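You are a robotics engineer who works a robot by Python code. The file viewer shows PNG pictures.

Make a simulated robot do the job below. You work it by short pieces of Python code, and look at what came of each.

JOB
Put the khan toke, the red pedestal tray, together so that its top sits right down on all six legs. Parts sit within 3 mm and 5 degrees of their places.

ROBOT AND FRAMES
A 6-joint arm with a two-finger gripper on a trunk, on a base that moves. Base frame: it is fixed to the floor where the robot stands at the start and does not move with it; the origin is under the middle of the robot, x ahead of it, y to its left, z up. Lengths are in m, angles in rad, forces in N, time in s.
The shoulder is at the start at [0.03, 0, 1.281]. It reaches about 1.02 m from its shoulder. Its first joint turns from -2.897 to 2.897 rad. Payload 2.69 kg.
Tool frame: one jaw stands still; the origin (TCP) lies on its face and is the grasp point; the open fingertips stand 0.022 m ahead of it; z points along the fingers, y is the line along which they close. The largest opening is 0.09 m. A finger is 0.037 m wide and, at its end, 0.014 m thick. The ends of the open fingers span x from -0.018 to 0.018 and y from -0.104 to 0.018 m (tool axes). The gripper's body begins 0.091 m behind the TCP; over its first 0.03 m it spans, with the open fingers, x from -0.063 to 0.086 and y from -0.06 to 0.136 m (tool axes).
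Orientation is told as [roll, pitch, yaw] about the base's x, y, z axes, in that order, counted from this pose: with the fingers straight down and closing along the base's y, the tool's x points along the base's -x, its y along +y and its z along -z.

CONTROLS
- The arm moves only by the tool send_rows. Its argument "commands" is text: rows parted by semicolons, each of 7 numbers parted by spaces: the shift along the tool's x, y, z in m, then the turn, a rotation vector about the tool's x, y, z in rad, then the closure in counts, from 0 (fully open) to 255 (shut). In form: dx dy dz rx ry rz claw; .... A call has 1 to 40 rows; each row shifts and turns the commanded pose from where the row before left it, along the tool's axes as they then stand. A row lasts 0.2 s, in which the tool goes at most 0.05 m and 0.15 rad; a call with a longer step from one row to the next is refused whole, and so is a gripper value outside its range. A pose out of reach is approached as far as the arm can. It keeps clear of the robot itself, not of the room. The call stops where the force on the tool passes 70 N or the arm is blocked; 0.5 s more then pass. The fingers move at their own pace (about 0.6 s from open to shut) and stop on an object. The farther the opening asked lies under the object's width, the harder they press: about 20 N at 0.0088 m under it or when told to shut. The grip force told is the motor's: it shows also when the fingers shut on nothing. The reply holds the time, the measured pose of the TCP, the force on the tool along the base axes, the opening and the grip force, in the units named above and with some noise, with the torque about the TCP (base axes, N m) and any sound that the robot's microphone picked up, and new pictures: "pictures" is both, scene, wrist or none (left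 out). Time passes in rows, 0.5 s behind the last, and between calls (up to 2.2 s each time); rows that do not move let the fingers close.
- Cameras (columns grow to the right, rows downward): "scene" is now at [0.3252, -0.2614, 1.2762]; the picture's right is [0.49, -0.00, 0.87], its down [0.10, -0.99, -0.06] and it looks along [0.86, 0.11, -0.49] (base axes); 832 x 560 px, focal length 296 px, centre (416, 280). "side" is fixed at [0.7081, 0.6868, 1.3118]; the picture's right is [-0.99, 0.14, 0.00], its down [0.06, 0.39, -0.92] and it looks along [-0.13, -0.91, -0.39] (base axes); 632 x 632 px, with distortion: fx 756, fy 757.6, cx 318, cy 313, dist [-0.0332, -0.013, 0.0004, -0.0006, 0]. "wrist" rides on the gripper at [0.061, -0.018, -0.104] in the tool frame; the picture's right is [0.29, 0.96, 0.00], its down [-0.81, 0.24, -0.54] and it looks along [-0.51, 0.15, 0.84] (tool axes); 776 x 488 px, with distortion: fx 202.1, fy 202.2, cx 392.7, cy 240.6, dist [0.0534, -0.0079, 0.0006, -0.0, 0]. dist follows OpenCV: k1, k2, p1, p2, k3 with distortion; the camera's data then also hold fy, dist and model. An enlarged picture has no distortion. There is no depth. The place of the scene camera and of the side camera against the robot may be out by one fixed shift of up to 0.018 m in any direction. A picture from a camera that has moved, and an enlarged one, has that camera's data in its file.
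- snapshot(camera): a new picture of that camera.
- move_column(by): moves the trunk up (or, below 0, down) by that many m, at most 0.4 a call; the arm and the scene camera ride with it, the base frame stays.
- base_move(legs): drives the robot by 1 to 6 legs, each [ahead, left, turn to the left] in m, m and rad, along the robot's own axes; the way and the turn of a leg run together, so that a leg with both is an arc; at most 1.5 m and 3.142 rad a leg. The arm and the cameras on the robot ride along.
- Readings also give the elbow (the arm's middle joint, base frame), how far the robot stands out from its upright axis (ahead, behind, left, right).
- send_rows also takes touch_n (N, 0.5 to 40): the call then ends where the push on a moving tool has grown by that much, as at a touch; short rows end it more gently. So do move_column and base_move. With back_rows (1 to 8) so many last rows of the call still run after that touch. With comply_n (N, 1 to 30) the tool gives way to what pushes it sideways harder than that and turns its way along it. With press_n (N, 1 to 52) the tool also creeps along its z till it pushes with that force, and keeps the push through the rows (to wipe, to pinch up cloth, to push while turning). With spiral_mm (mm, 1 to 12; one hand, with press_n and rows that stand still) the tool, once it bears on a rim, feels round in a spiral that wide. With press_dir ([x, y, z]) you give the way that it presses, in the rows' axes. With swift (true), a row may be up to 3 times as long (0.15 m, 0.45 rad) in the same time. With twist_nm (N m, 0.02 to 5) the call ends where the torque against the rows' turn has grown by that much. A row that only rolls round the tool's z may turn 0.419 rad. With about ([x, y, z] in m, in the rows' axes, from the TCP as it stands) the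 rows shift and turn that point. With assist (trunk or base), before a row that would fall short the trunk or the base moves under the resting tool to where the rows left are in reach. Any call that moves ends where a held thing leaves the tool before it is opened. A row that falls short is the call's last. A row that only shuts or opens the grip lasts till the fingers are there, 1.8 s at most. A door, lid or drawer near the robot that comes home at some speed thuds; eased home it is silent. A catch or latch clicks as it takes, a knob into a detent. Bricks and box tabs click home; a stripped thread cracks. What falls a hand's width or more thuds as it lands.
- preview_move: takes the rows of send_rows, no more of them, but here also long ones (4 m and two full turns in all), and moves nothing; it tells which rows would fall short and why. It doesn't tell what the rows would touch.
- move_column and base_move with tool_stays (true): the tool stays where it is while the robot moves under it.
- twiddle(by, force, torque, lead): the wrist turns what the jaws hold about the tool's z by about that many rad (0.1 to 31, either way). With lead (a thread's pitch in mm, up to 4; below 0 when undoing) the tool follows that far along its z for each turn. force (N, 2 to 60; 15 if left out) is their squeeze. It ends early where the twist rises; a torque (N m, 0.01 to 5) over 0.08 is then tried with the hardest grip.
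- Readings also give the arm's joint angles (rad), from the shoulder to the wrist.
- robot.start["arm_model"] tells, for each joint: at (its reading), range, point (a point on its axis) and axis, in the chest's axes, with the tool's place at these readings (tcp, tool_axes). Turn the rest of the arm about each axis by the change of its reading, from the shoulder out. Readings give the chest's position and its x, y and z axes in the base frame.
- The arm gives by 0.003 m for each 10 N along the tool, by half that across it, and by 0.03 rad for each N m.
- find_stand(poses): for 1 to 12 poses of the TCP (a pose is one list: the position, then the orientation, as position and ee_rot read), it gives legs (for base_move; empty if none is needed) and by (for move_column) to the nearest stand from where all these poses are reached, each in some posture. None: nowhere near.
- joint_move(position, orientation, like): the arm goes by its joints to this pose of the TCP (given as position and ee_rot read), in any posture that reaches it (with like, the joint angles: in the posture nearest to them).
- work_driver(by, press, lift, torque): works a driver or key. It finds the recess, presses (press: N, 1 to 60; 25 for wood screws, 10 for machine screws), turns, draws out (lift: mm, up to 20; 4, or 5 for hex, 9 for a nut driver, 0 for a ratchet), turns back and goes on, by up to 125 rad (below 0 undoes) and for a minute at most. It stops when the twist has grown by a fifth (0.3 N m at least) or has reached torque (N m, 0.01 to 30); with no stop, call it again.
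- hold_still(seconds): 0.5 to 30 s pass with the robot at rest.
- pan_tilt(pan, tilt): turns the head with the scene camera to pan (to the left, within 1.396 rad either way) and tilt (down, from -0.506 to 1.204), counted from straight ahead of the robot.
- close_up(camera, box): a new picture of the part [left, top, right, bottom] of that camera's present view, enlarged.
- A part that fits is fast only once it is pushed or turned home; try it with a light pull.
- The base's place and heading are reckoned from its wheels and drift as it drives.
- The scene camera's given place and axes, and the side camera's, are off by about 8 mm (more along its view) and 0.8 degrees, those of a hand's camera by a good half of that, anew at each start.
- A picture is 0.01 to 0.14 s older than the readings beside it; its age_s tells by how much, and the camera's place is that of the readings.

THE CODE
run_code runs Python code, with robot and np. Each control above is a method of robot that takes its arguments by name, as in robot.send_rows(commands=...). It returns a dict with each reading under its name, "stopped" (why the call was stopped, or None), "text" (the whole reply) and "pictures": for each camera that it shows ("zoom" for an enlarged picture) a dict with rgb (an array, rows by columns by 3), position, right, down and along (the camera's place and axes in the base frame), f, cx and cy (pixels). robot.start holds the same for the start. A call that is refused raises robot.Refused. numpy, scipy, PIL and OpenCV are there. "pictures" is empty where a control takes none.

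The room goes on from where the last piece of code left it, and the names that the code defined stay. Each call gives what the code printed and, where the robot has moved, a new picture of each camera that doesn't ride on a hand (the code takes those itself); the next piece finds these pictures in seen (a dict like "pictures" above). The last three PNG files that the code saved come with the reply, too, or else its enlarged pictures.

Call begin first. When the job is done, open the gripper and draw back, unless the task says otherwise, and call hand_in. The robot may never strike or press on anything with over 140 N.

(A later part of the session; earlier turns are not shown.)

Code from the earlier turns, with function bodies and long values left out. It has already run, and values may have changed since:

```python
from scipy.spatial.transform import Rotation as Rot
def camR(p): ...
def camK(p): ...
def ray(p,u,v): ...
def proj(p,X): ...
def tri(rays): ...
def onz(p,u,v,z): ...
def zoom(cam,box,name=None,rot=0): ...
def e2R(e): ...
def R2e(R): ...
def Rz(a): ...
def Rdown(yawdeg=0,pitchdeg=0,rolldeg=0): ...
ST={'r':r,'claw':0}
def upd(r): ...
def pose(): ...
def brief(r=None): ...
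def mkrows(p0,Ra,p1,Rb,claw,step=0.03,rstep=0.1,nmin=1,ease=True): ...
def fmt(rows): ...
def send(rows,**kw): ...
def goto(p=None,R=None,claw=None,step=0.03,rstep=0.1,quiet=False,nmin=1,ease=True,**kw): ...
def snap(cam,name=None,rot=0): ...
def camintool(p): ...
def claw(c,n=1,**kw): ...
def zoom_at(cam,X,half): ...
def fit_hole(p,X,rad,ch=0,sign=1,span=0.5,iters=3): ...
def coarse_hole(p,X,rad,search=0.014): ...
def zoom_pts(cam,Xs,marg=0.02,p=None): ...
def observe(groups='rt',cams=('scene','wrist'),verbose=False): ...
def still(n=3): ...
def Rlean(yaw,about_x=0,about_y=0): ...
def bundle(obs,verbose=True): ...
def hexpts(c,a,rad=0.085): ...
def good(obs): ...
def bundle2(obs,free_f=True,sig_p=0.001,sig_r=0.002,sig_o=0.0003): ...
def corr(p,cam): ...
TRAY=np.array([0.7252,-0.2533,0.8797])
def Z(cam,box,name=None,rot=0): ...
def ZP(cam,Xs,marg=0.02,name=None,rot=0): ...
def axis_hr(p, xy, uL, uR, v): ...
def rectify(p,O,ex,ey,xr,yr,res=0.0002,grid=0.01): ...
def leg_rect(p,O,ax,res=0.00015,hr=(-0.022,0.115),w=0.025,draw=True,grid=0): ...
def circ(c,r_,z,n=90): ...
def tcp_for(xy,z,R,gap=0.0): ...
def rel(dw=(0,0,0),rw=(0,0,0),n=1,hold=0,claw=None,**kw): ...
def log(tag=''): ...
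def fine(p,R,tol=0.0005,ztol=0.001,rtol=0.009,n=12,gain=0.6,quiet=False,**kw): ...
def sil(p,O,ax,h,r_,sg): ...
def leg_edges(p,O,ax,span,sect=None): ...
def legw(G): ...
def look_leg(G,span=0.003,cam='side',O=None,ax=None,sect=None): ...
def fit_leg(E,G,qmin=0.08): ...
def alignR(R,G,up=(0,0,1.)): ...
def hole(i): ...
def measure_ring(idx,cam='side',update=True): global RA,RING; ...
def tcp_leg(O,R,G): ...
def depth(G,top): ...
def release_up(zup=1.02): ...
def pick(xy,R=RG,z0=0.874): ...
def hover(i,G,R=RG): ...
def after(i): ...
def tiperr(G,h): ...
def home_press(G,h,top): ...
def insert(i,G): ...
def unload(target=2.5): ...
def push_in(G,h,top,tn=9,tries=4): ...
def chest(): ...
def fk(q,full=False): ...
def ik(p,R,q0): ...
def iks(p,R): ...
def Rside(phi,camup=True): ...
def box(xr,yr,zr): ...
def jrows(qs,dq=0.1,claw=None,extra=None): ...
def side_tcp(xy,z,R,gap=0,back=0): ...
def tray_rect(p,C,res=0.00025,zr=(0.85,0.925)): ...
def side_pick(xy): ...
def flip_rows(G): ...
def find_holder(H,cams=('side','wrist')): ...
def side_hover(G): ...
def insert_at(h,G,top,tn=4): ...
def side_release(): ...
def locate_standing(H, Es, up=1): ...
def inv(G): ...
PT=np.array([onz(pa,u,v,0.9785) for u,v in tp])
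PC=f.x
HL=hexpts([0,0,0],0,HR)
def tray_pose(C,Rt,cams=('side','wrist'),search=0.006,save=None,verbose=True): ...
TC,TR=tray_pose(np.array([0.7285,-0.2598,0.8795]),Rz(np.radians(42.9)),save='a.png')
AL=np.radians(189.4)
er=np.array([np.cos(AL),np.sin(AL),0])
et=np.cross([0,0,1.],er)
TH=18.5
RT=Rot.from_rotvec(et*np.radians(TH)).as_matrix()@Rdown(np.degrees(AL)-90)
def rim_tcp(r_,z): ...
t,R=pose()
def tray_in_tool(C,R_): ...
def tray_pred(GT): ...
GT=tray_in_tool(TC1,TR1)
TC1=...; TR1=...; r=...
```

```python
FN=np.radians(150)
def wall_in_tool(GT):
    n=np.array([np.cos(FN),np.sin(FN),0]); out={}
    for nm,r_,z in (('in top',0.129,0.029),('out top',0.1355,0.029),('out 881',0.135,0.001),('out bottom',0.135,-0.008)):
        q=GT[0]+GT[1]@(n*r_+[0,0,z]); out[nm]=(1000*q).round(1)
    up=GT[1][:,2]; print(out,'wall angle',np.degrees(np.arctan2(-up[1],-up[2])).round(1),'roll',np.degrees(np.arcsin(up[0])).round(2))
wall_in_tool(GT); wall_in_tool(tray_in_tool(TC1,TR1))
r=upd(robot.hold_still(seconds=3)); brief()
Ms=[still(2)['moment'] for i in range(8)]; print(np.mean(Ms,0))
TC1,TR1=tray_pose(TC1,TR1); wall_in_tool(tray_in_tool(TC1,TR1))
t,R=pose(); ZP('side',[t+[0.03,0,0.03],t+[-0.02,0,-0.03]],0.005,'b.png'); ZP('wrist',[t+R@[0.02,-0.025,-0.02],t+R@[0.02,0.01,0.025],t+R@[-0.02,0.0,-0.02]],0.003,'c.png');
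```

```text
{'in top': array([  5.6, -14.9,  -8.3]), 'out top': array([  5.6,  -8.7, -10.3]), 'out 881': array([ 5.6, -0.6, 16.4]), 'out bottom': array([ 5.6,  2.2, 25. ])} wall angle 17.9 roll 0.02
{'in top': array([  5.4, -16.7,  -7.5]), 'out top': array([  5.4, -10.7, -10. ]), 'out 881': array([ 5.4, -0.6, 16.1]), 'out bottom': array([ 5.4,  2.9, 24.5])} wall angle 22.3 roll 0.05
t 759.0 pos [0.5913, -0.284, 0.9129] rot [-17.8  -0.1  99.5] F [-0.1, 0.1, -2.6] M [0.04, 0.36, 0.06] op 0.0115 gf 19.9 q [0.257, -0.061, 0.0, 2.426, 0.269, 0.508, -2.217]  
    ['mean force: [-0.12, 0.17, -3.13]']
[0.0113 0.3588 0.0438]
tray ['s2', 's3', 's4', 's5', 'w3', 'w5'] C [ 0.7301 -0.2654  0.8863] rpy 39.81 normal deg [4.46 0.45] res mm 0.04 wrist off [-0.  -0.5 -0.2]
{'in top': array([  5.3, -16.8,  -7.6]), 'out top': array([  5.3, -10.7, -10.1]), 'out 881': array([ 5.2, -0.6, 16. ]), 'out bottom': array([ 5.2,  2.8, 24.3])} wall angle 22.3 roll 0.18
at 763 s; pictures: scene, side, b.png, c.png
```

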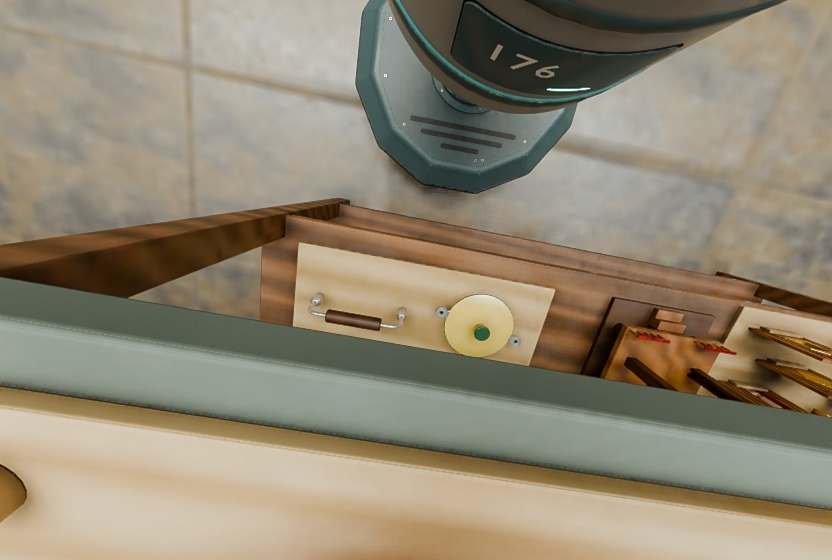

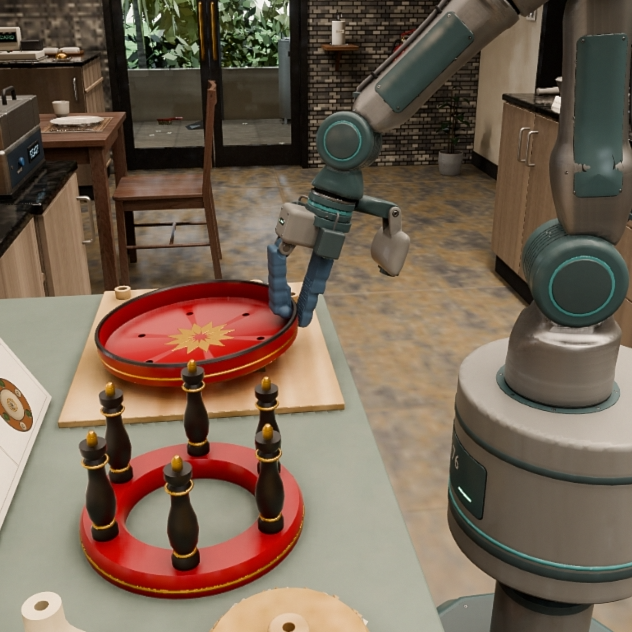

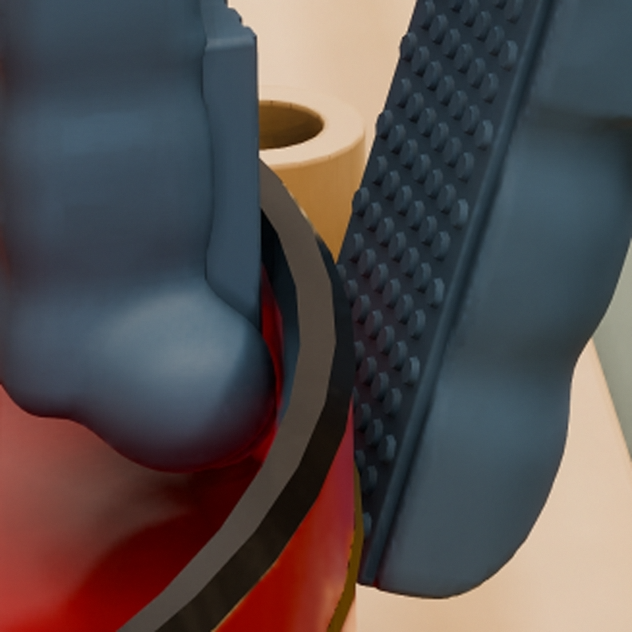

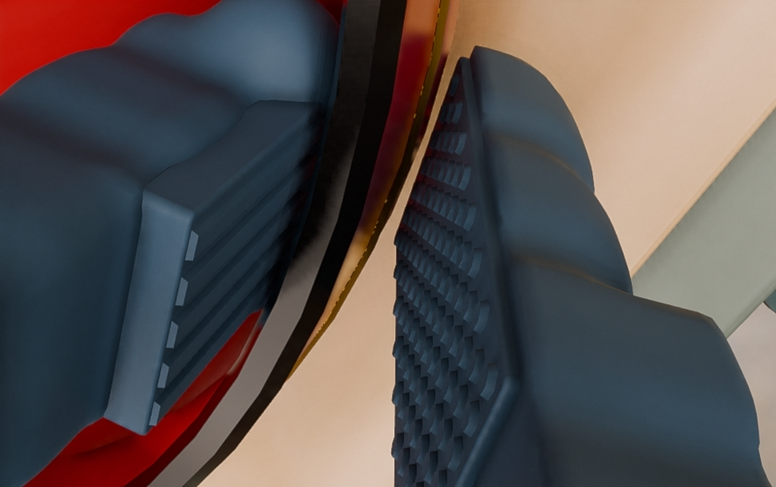

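```python
def meanM(n=5):
    rs=[still(2) for i in range(n)]; return np.mean([r['moment'] for r in rs],0),np.mean([r['wrist_force'] for r in rs]+[r['mean force'] for r in rs],0)
def lean(deg,n=4,about=(0,0,0.016)):
    return send([[0,0,0,np.radians(deg)/n,0,0,ST['claw']]]*n+[[0,0,0,0,0,0,ST['claw']]]*2,about=list(about))
for k in range(3):
    r=lean(1.5); M,F_=meanM(4); print(r['position'],np.degrees(r['ee_rot']).round(1),F_.round(1),M.round(2),r['opening'],r['finger_force'],r['stopped'])
    TC1,TR1=tray_pose(TC1,TR1,search=0.008); wall_in_tool(tray_in_tool(TC1,TR1))
t,R=pose(); ZP('side',[t+[0.03,0,0.03],t+[-0.02,0,-0.03]],0.005,'b.png');
```

```text
[0.5904, -0.2849, 0.9125] [-19.1   0.2  99.3] [-0.1 -0.1 -3.8] [-0.06  0.56 -0.01] 0.0121 20.0 None
tray ['s2', 's3', 's4', 's5', 'w3', 'w5'] C [ 0.7295 -0.2665  0.887 ] rpy 39.57 normal deg [4.26 0.68] res mm 0.07 wrist off [ 0.8 -0.4 -0.7]
{'in top': array([  4.8, -17.3,  -7.9]), 'out top': array([  4.8, -11.4, -10.4]), 'out 881': array([ 4.7, -0.7, 15.4]), 'out bottom': array([ 4.7,  2.9, 23.7])} wall angle 23.5 roll 0.19
[0.5899, -0.2848, 0.9123] [-20.6   0.   99.3] [ 0.   0.1 -4.1] [-0.07  0.54  0.  ] 0.0121 19.7 None
tray ['s2', 's3', 's4', 's5', 'w3'] C [ 0.7296 -0.2661  0.8902] rpy 39.47 normal deg [3.02 0.34] res mm 0.02 wrist off [-0.3 -0.1 -0.2]
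{'in top': array([  4.5, -17.5,  -8. ]), 'out top': array([  4.5, -11.6, -10.6]), 'out 881': array([ 4.4, -0.8, 15.3]), 'out bottom': array([ 4.4,  2.8, 23.5])} wall angle 23.6 roll 0.15
[0.5887, -0.2834, 0.9115] [-22.1  -0.2  99.4] [ 0.1 -0.1 -3.7] [-0.06  0.55  0.02] 0.0121 19.5 None
tray ['s2', 's4', 's5', 'w3'] C [ 0.7295 -0.2658  0.8934] rpy 39.5 normal deg [ 1.53 -0.13] res mm 0.03 wrist off [-0.8 -0.1 -0.4]
{'in top': array([  6.2, -17.9,  -8.2]), 'out top': array([  6.2, -12. , -10.8]), 'out 881': array([ 6.1, -1.2, 15.1]), 'out bottom': array([ 6.1,  2.4, 23.4])} wall angle 23.5 roll 0.21
at 773 s; pictures: scene, side, b.png
```

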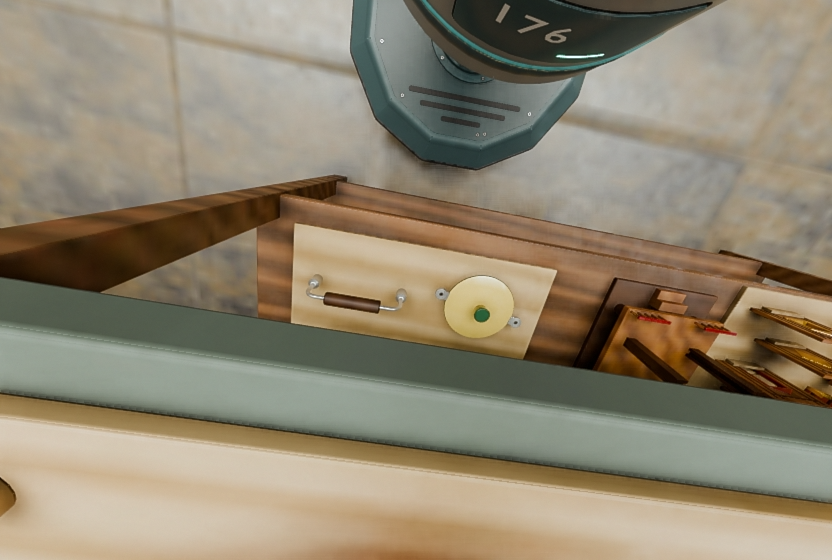

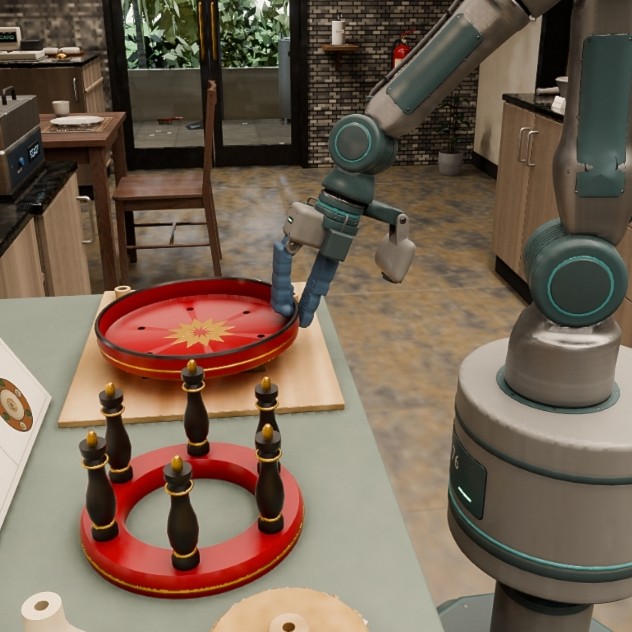

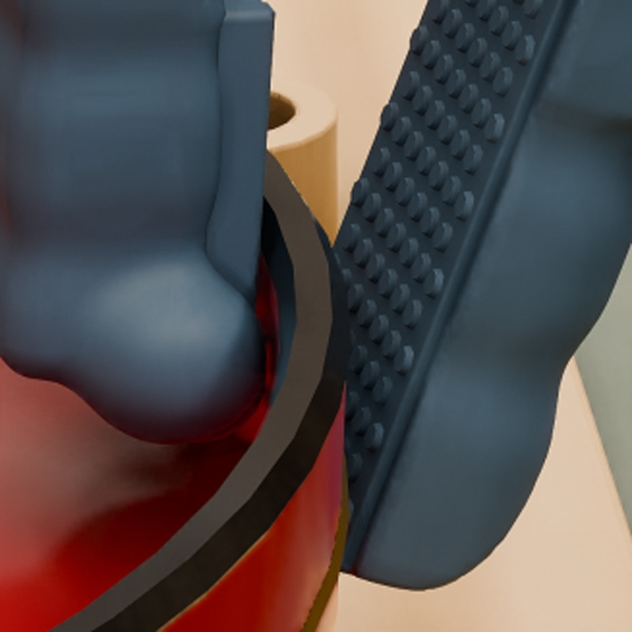

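```python
lean(1.5)
GT=tray_in_tool(TC1,TR1)
for k in range(3):
    TC1,TR1=tray_pose(*tray_pred(GT),search=0.008); GT=tray_in_tool(TC1,TR1); wall_in_tool(GT)
    if k<2: r=upd(robot.hold_still(seconds=10)); print(r['opening'],r['finger_force'],r['mean force'])
def smooth(p,R,v=0.02,w=0.08,**kw):
    p0,Ra=pose(); p=np.array(p,float); rv=Rot.from_matrix(Ra.T@R).as_rotvec()
    n=int(np.ceil(max(np.linalg.norm(p-p0)/v,np.linalg.norm(rv)/w,0.4)/0.2)); n=min(n,40)
    u=np.arange(n+1)/n; sa=u-np.sin(2*np.pi*u)/(2*np.pi)*0.8; rows=[]
    for i in range(n):
        Rc=Ra@Rot.from_rotvec(rv*sa[i]).as_matrix(); ds=sa[i+1]-sa[i]; rows.append([*(Rc.T@(p-p0)*ds),*(rv*ds),ST['claw']])
    return send(rows,**kw)
t,R=pose(); r=smooth(t+[0,0,0.02],R,v=0.01); brief()
TC1,TR1=tray_pose(*tray_pred(GT),search=0.008,save='a.png'); GT=tray_in_tool(TC1,TR1); wall_in_tool(GT)
```

```text
tray ['s2', 's3', 's4', 's5', 'w3', 'w5'] C [ 0.7302 -0.2663  0.8955] rpy 39.46 normal deg [ 0.28 -0.15] res mm 0.04 wrist off [ 0.3 -0.4 -0.7]
{'in top': array([  5.5, -17.7,  -8.3]), 'out top': array([  5.5, -11.7, -10.9]), 'out 881': array([ 5.4, -1. , 15. ]), 'out bottom': array([ 5.3,  2.6, 23.2])} wall angle 23.6 roll 0.25
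0.0121 19.8 [0.03, 0.03, -3.99]
tray ['s2', 's3', 's4', 's5', 'w3', 'w5'] C [ 0.7302 -0.2662  0.8954] rpy 39.48 normal deg [ 0.32 -0.14] res mm 0.02 wrist off [ 0.4 -0.4 -0.6]
{'in top': array([  5.4, -17.7,  -8.2]), 'out top': array([  5.4, -11.8, -10.8]), 'out 881': array([ 5.4, -1. , 15. ]), 'out bottom': array([ 5.4,  2.7, 23.3])} wall angle 23.7 roll 0.13
0.0121 20.1 [0.0, 0.0, -3.96]
tray ['s2', 's3', 's4', 's5', 'w3', 'w5'] C [ 0.7302 -0.2661  0.8954] rpy 39.48 normal deg [ 0.36 -0.15] res mm 0.03 wrist off [ 0.4 -0.3 -0.6]
{'in top': array([  5.3, -17.8,  -8.2]), 'out top': array([  5.3, -11.8, -10.9]), 'out 881': array([ 5.3, -1. , 15. ]), 'out bottom': array([ 5.2,  2.6, 23.2])} wall angle 23.8 roll 0.15
t 796.7 pos [0.5882, -0.2837, 0.9331] rot [-24.6  -0.1  99.3] F [-0.2, 0.3, -3.8] M [-0.08, 0.58, 0.01] op 0.0121 gf 19.8 q [0.293, -0.148, 0.0, 2.477, 0.436, 0.461, -2.389]  
    ["joints allow a turn about the tool's z of: [5.411, -0.524]"]
tray ['s2', 's3', 's4', 's5', 'w3', 'w5'] C [ 0.7294 -0.2655  0.9204] rpy 39.45 normal deg [-0.87 -0.44] res mm 0.02 wrist off [ 0.1 -0.1  0.4]
{'in top': array([  5.3, -17.6,  -7.5]), 'out top': array([  5.4, -11.7, -10.1]), 'out 881': array([ 5.2, -0.9, 15.7]), 'out bottom': array([ 5.2,  2.8, 23.9])} wall angle 23.7 roll 0.24
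at 797 s; pictures: scene, side, a.png
```

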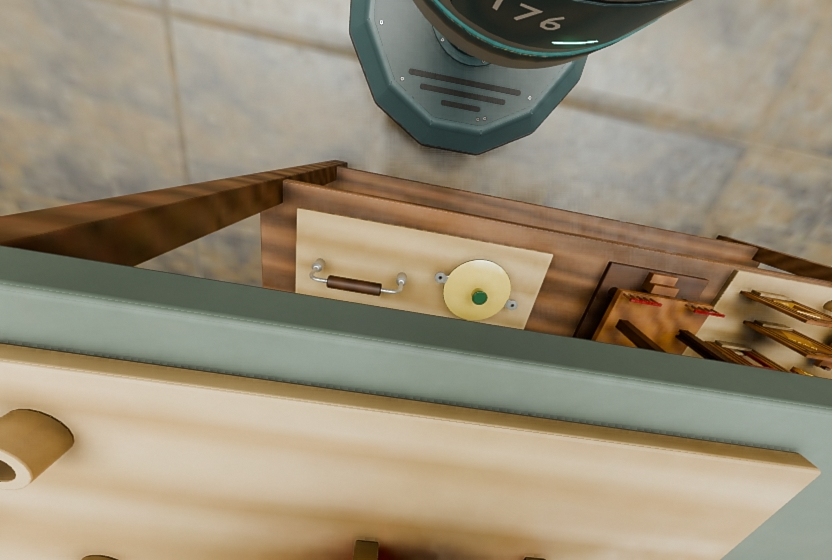

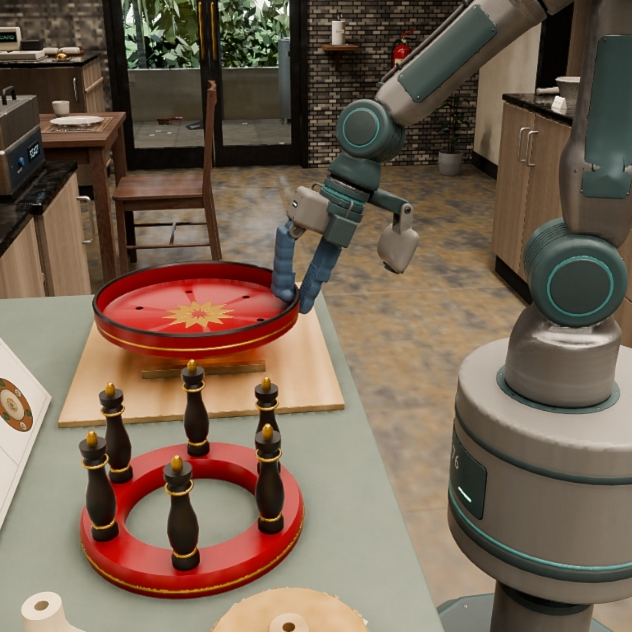

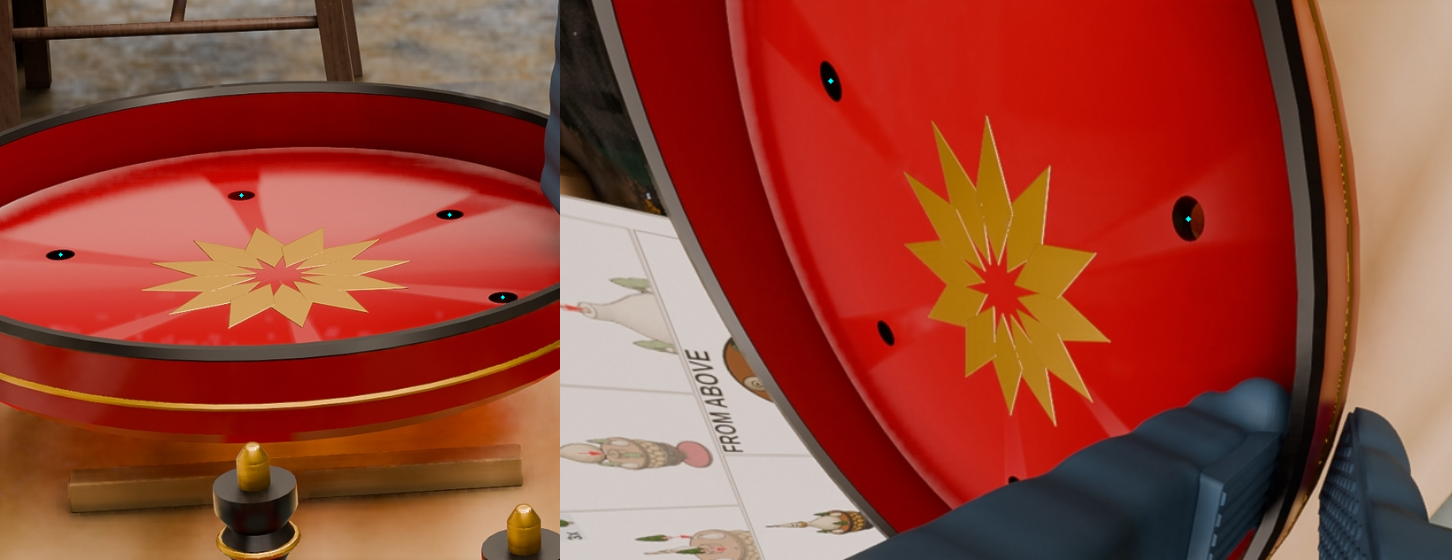

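```python
def tcp_tray(C,Rw,GT): R=Rw@GT[1].T; return np.array(C)-R@GT[0],R
PA=PC[2]; PXY=np.array(PC[:2])
for C,a in (([TC1[0],TC1[1],1.012],39.45),([0.735,-0.09,1.012],32.6),([*PXY,1.012],np.degrees(PA)),([*PXY,0.9736],np.degrees(PA))):
    print(ik(*tcp_tray(C,Rz(np.radians(a)),GT),ST['r']['joint angles']))
r=smooth(*tcp_tray([TC1[0],TC1[1],1.012],Rz(np.radians(39.45)),GT),v=0.018); brief()
TC1,TR1=tray_pose(*tray_pred(GT),search=0.008); GT=tray_in_tool(TC1,TR1); wall_in_tool(GT)
assert TC1[2]>1.005 and np.abs(TR1[:2,2]).max()<0.03
r=smooth(*tcp_tray([0.735,-0.09,1.012],Rz(np.radians(32.6)),GT),v=0.022); brief()
TC1,TR1=tray_pose(*tray_pred(GT),search=0.008,save='a.png'); GT=tray_in_tool(TC1,TR1); wall_in_tool(GT)
```

```text
(array([ 0.289 , -0.2681,  0.    ,  2.2951,  0.2588,  0.7546, -2.1844]), np.float64(8.521251881553337e-10))
(array([-0.4205, -0.2244,  0.    ,  2.2578, -0.2238,  0.733 , -1.0602]), np.float64(1.9323417411605534e-13))
(array([-0.8471,  0.0752,  0.    ,  1.9496, -0.4206,  0.9025, -0.4265]), np.float64(7.659842389708759e-10))
(array([-0.8472,  0.1128,  0.    ,  2.0143, -0.4585,  0.8099, -0.3687]), np.float64(7.759451531993799e-14))
t 802.2 pos [0.589, -0.2824, 1.0263] rot [-23.7   0.1  99.3] F [0.9, 0.6, -3.9] M [-0.03, 0.56, -0.04] op 0.0121 gf 19.6 q [0.283, -0.274, 0.0, 2.297, 0.255, 0.757, -2.175]  
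    ["joints allow a turn about the tool's z of: [5.061, -0.698]"]
tray ['s3', 's4', 's5', 'w0', 'w3', 'w5'] C [ 0.73   -0.2647  1.0117] rpy 39.51 normal deg [-0.02 -0.1 ] res mm 0.05 wrist off [ 1.1  0.  -0.5]
{'in top': array([  5.9, -17.6,  -7.8]), 'out top': array([  5.9, -11.7, -10.5]), 'out 881': array([ 5.8, -0.9, 15.4]), 'out bottom': array([ 5.7,  2.7, 23.6])} wall angle 23.7 roll 0.21
t 811.0 pos [0.5922, -0.0919, 1.0266] rot [-23.4   0.2  92.4] F [1.4, -0.3, -3.7] M [0.03, 0.57, -0.01] op 0.0121 gf 19.4 q [-0.429, -0.227, 0.0, 2.255, -0.23, 0.745, -1.047]  
    ["joints allow a turn about the tool's z of: [4.014, -1.92]"]
tray ['s3', 's4', 's5', 'w3', 'w5'] C [ 0.7347 -0.0907  1.0112] rpy 32.43 normal deg [0.32 0.21] res mm 0.01 wrist off [-0.7 -0.5  0.3]
{'in top': array([  4.8, -18.2,  -7.8]), 'out top': array([  4.8, -12.2, -10.4]), 'out 881': array([ 4.8, -1.4, 15.4]), 'out bottom': array([ 4.8,  2.2, 23.7])} wall angle 23.8 roll -0.02
at 811 s; pictures: scene, side, a.png
```

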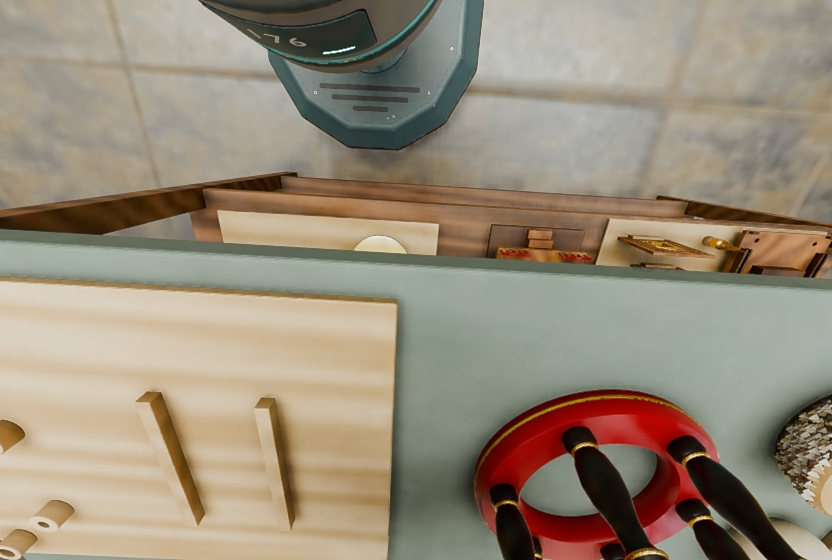

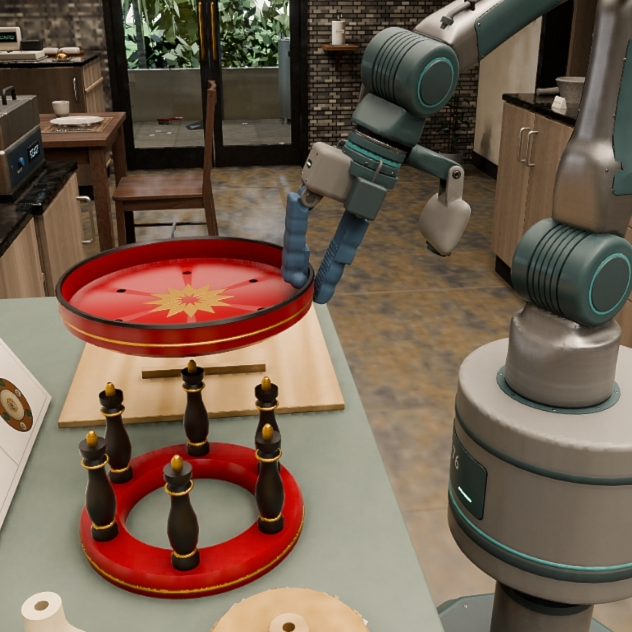

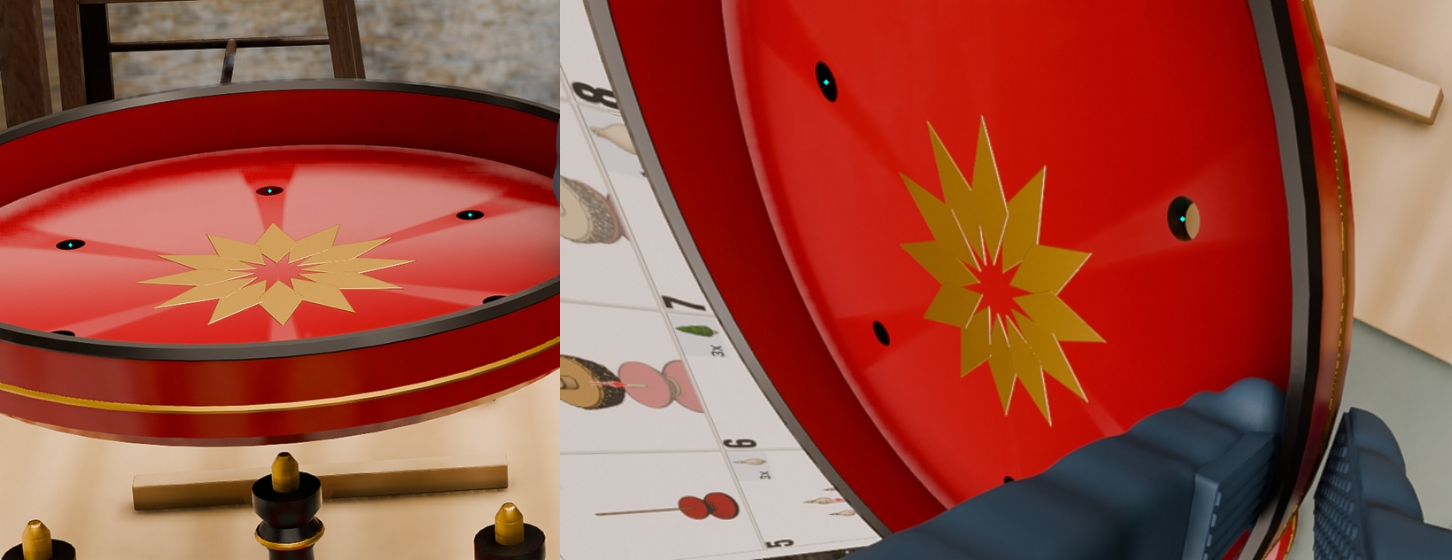

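```python
RP=Rz(PA)
def tray_err(C,R_):
    e=(C+HL@R_.T)-np.c_[PT[:,:2],np.full(6,0.9736)]; print('hole-pin mm x',(1000*e[:,0]).round(1),'y',(1000*e[:,1]).round(1),'z',(1000*e[:,2]).round(1)); return e
r=smooth(*tcp_tray([*PXY,1.012],RP,GT),v=0.022); brief()
TC1,TR1=tray_pose(*tray_pred(GT),search=0.008); GT=tray_in_tool(TC1,TR1); wall_in_tool(GT); tray_err(TC1,TR1)
assert np.abs(TR1[:2,2]).max()<0.03
r=smooth(*tcp_tray([*PXY,0.993],RP,GT),v=0.008); brief()
TC1,TR1=tray_pose(*tray_pred(GT),search=0.008,save='a.png'); GT=tray_in_tool(TC1,TR1); wall_in_tool(GT); tray_err(TC1,TR1);
```

```text
t 819.4 pos [0.6003, 0.0931, 1.0238] rot [-23.8   0.5  86. ] F [-0.5, 0.1, -4.3] M [0.09, 0.53, 0.02] op 0.0122 gf 20.1 q [-0.853, 0.075, 0.0, 1.951, -0.428, 0.904, -0.421]  
    ["joints allow a turn about the tool's z of: [3.316, -2.443]"]
tray ['s0', 's2', 's3', 's4', 's5', 'w3', 'w5'] C [0.7412 0.0771 1.0102] rpy 26.01 normal deg [0.05 0.32] res mm 0.04 wrist off [-0.5  1.4  0.9]
{'in top': array([  6.1, -17.9,  -8.9]), 'out top': array([  6.1, -11.9, -11.6]), 'out 881': array([ 6. , -1. , 14.3]), 'out bottom': array([ 6. ,  2.6, 22.5])} wall angle 23.9 roll 0.13
hole-pin mm x [-0.1  1.5  0.1  0.4  1.   0.8] y [ 0.7  1.1  0.1  0.2 -0.2  1.1] z [36.3 36.1 36.4 36.9 37.1 36.8]
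t 821.6 pos [0.5997, 0.094, 1.007] rot [-23.9  -0.1  85.9] F [-0.3, -0.9, -3.9] M [0.05, 0.56, 0.01] op 0.0122 gf 20.2 q [-0.855, 0.087, 0.0, 1.986, -0.44, 0.857, -0.393]  
    ["joints allow a turn about the tool's z of: [3.316, -2.618]"]
tray ['s0', 's2', 's3', 's4', 's5', 'w3', 'w5'] C [0.7401 0.0784 0.9928] rpy 26.02 normal deg [-0.02 -0.12] res mm 0.03 wrist off [-0.   0.1 -0.4]
{'in top': array([  5.8, -17.1,  -8.6]), 'out top': array([  5.8, -11.2, -11.3]), 'out 881': array([ 5.8, -0.3, 14.6]), 'out bottom': array([ 5.8,  3.4, 22.8])} wall angle 23.9 roll 0.07
hole-pin mm x [-1.2  0.4 -1.1 -0.7 -0.1 -0.3] y [2.1 2.4 1.4 1.5 1.1 2.4] z [19.3 19.4 19.3 19.1 19.  19.1]
at 822 s; pictures: scene, side, a.png
```

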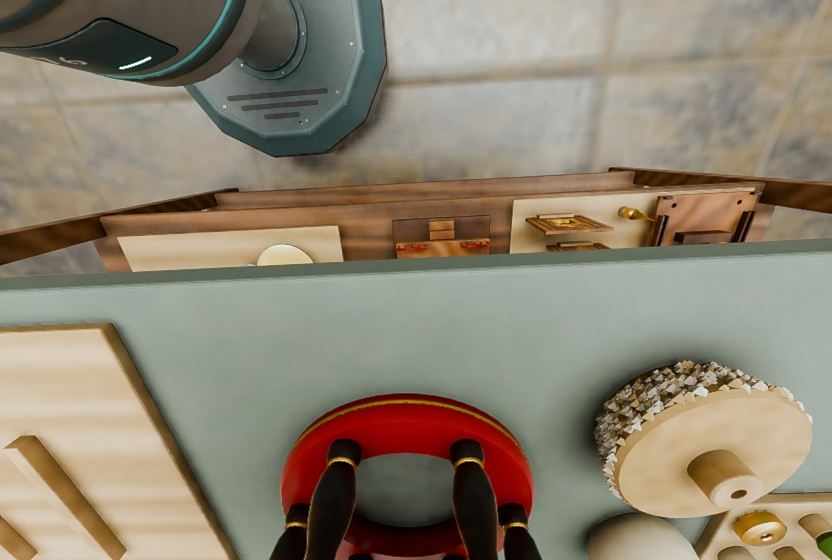

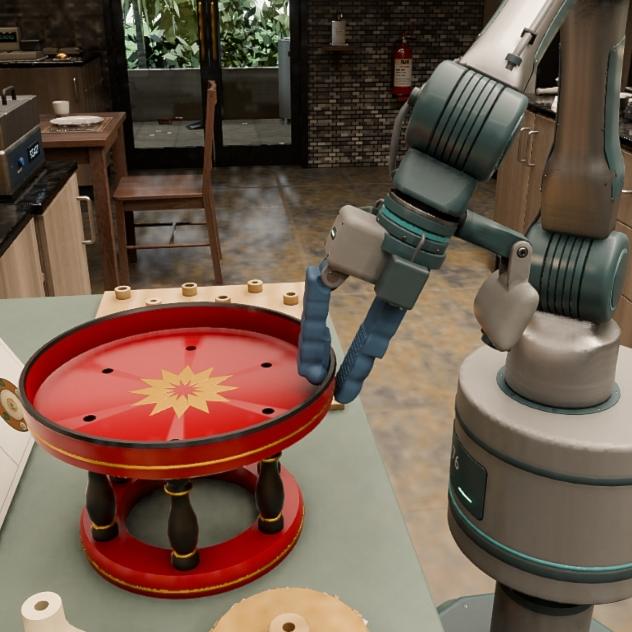

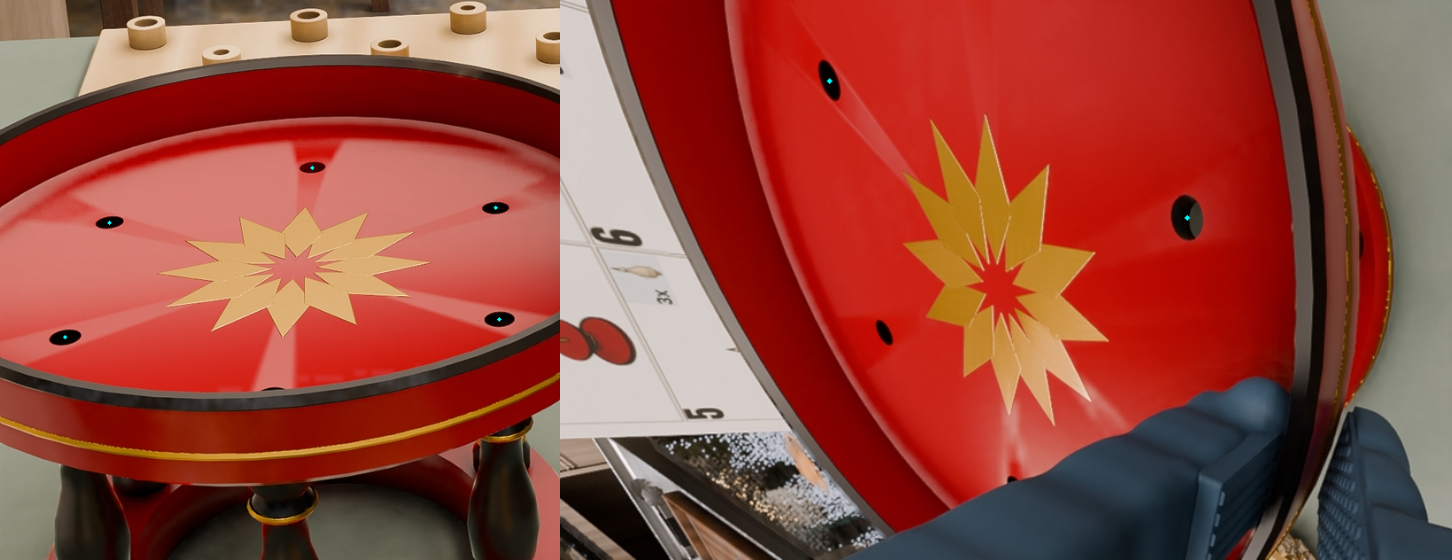

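```python
def measure():
    global TC1,TR1,GT
    TC1,TR1=tray_pose(*tray_pred(GT),cams=('side',),search=0.006,verbose=False); GT=tray_in_tool(TC1,TR1)
    e=(TC1+HL@TR1.T)-np.c_[PT[:,:2],np.full(6,0.9736)]; r=ST['r']
    print('mean err',(1000*e.mean(0)).round(1),'max xy',(1000*np.linalg.norm(e[:,:2],axis=1).max()).round(1),'yaw',np.degrees(np.arctan2(TR1[1,0],TR1[0,0])-PA).round(2),'tilt',np.degrees(TR1[:2,2]).round(2),'F',r.get('mean force',r['wrist_force']),'M',r['moment'],r['opening'],r['finger_force'],'STOP' if r['stopped'] else '')
    return e
def step(dz,gain=0.7,rot=True):
    e=(TC1+HL@TR1.T)-np.c_[PT[:,:2],np.full(6,0.9736)]; d=-gain*e.mean(0); d[2]=dz
    rv=Rot.from_matrix(RP@TR1.T).as_rotvec()*gain*(1 if rot else 0); t,R=pose(); n=4
    rows=[[*(R.T@d/n),*(R.T@rv/n),ST['claw']]]*n+[[0,0,0,0,0,0,ST['claw']]]*4
    send(rows,about=list(GT[0])); return measure()
e=step(-0.002)
for k in range(5):
    if np.linalg.norm(e.mean(0)[:2])<0.0007 and e[:,2].mean()<0.0162: break
    e=step(-0.6*max(0,e[:,2].mean()-0.015),0.6)
ZP('side',TC1+HL@TR1.T,0.04,'a.png');
```

```text
mean err [-0.3  0.  18.3] max xy 1.0 yaw 0.12 tilt [ 0.01 -0.16] F [0.02, -0.09, -3.94] M [0.04, 0.54, -0.01] 0.0122 20.0 
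mean err [-0.1 -0.7 15.8] max xy 1.6 yaw -0.36 tilt [ 0.02 -0.12] F [-0.13, 0.17, -3.65] M [0.05, 0.57, 0.0] 0.0122 19.4 
mean err [-0.4  0.2 15.4] max xy 1.5 yaw -0.35 tilt [ 0.01 -0.13] F [-0.06, -0.09, -3.66] M [0.04, 0.56, 0.02] 0.0122 20.2
at 827 s; pictures: scene, side, a.png
```

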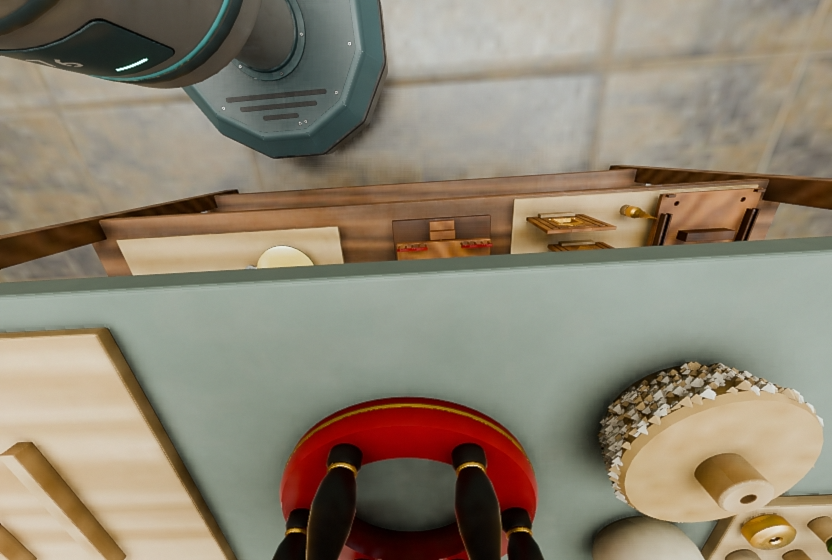

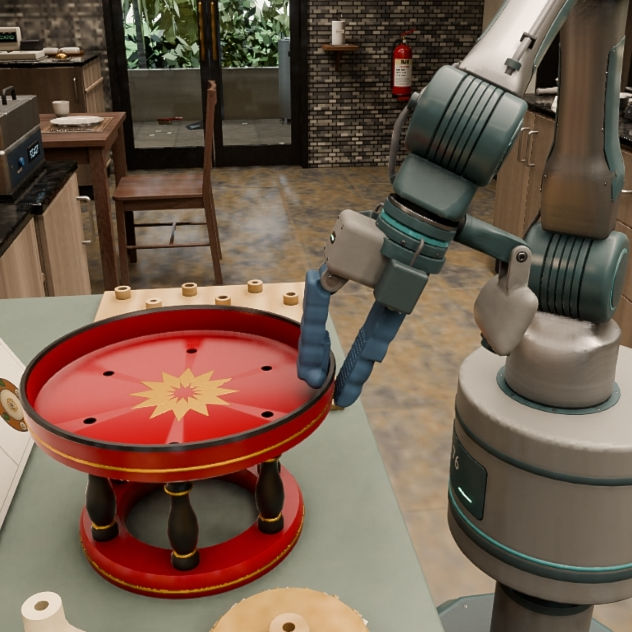

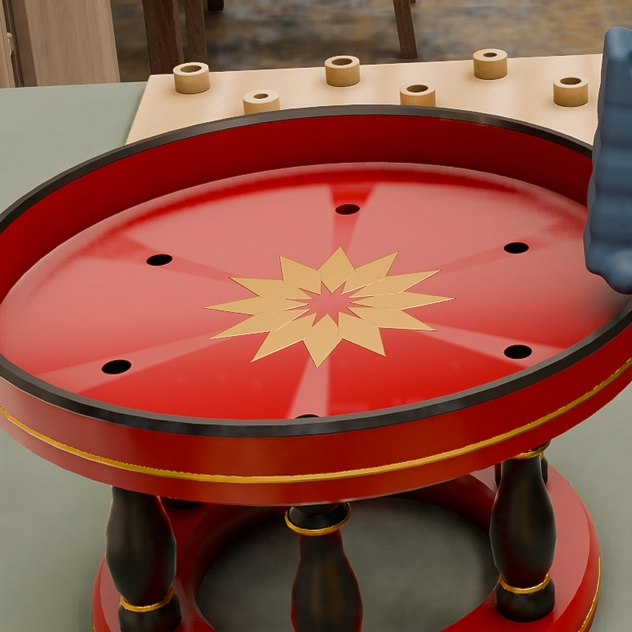

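```python
for k in range(4):
    e=step(-0.002,0.5,rot=(k<2))
    if ST['r']['mean force'][2]>-2.8 or abs(ST['r']['moment'][1])<0.4: break
ZP('side',TC1+HL@TR1.T,0.04,'a.png'); ZP('wrist',TC1+HL@TR1.T,0.02,'b.png');
```

```text
mean err [-0.4  0.8 13.2] max xy 1.6 yaw 0.14 tilt [ 0.03 -0.1 ] F [-0.06, 0.0, -3.81] M [0.04, 0.55, 0.04] 0.0122 20.1 
mean err [ 0.2 -0.4 11.1] max xy 1.2 yaw 0.14 tilt [ 0.03 -0.1 ] F [0.29, 0.02, -3.79] M [0.08, 0.56, 0.03] 0.0122 20.3 
mean err [ 0.1 -1.1  8.7] max xy 1.9 yaw 0.14 tilt [ 0.02 -0.1 ] F [-0.22, 0.0, -3.84] M [0.06, 0.55, 0.04] 0.0122 20.6 
mean err [-0.5  0.4  7.1] max xy 1.3 yaw 0.13 tilt [ 0.04 -0.11] F [0.14, 0.12, -3.95] M [0.06, 0.55, 0.01] 0.0122 19.5
at 834 s; pictures: scene, side, a.png, b.png
```

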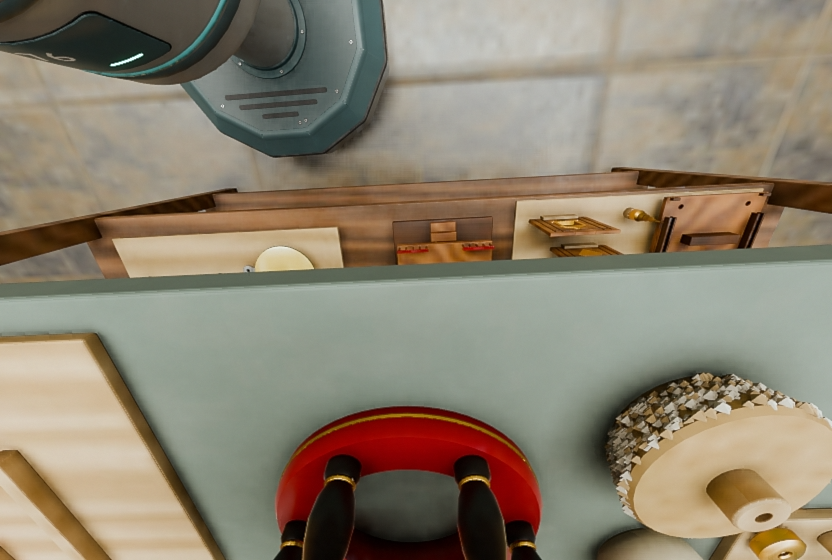

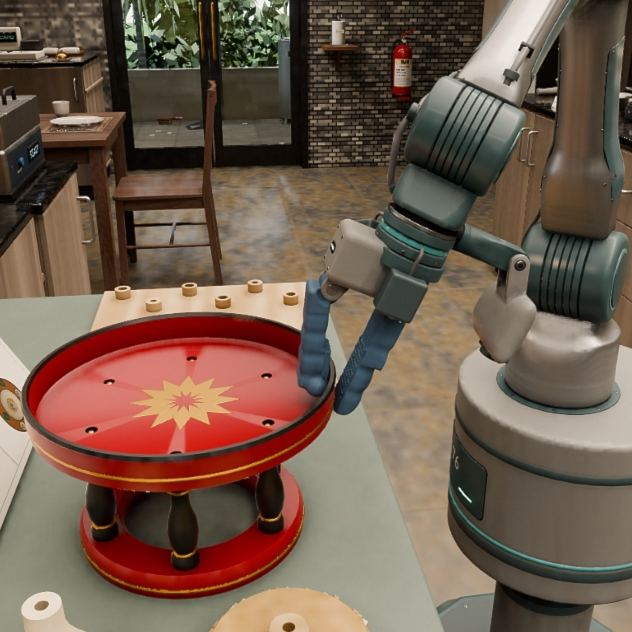

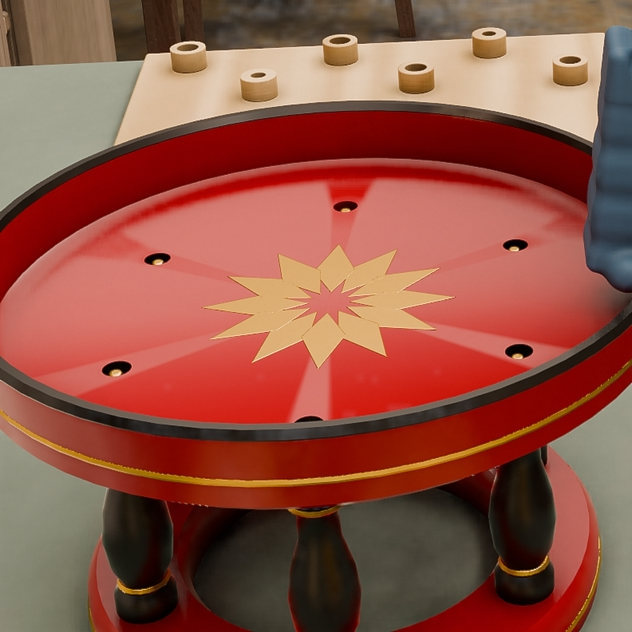

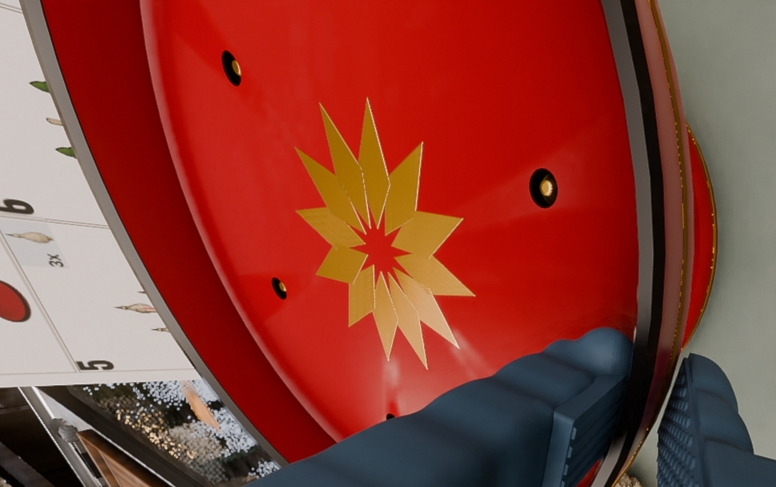

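```python
for k in range(8):
    C,R_=tray_pred(GT); d=np.r_[-0.4*(C[:2]-PXY),-0.0015]
    r=rel(d,n=3,hold=4); C,R_=tray_pred(GT)
    print((1000*(C-np.r_[PXY,0.9736])).round(1),np.degrees(R_[:2,2]).round(2),r['mean force'],r['moment'],r['opening'],r['finger_force'])
    if r['mean force'][2]>-1.2: break
ZP('side',TC1+HL@TR1.T,0.05,'a.png'); ZP('wrist',TC1+HL@TR1.T,0.02,'b.png');
```

```text
[0.5 0.9 5.5] [ 0.09 -0.17] [-0.03, 0.13, -3.78] [0.09, 0.53, 0.0] 0.0122 20.1
[1.4 1.8 2.7] [-0.03 -0.28] [0.12, -0.01, -3.84] [0.03, 0.57, -0.03] 0.0122 20.2
[-0.8 -0.8  2.2] [-0.03 -0.28] [-0.08, 0.2, -3.95] [0.06, 0.55, -0.03] 0.0122 20.4
[0.7 0.3 1.7] [-0.03 -0.28] [0.26, -0.2, -4.07] [0.1, 0.53, 0.01] 0.0122 19.9
[-0.4  0.8 -0. ] [-0.24 -0.04] [-0.12, 0.5, -1.78] [-0.02, 0.44, -0.01] 0.0119 20.5
[-0.  -0.1  0.7] [-0.42 -0.14] [-0.06, 0.56, 0.18] [0.0, 0.33, 0.05] 0.0119 19.5
at 843 s; pictures: scene, side, a.png, b.png
```

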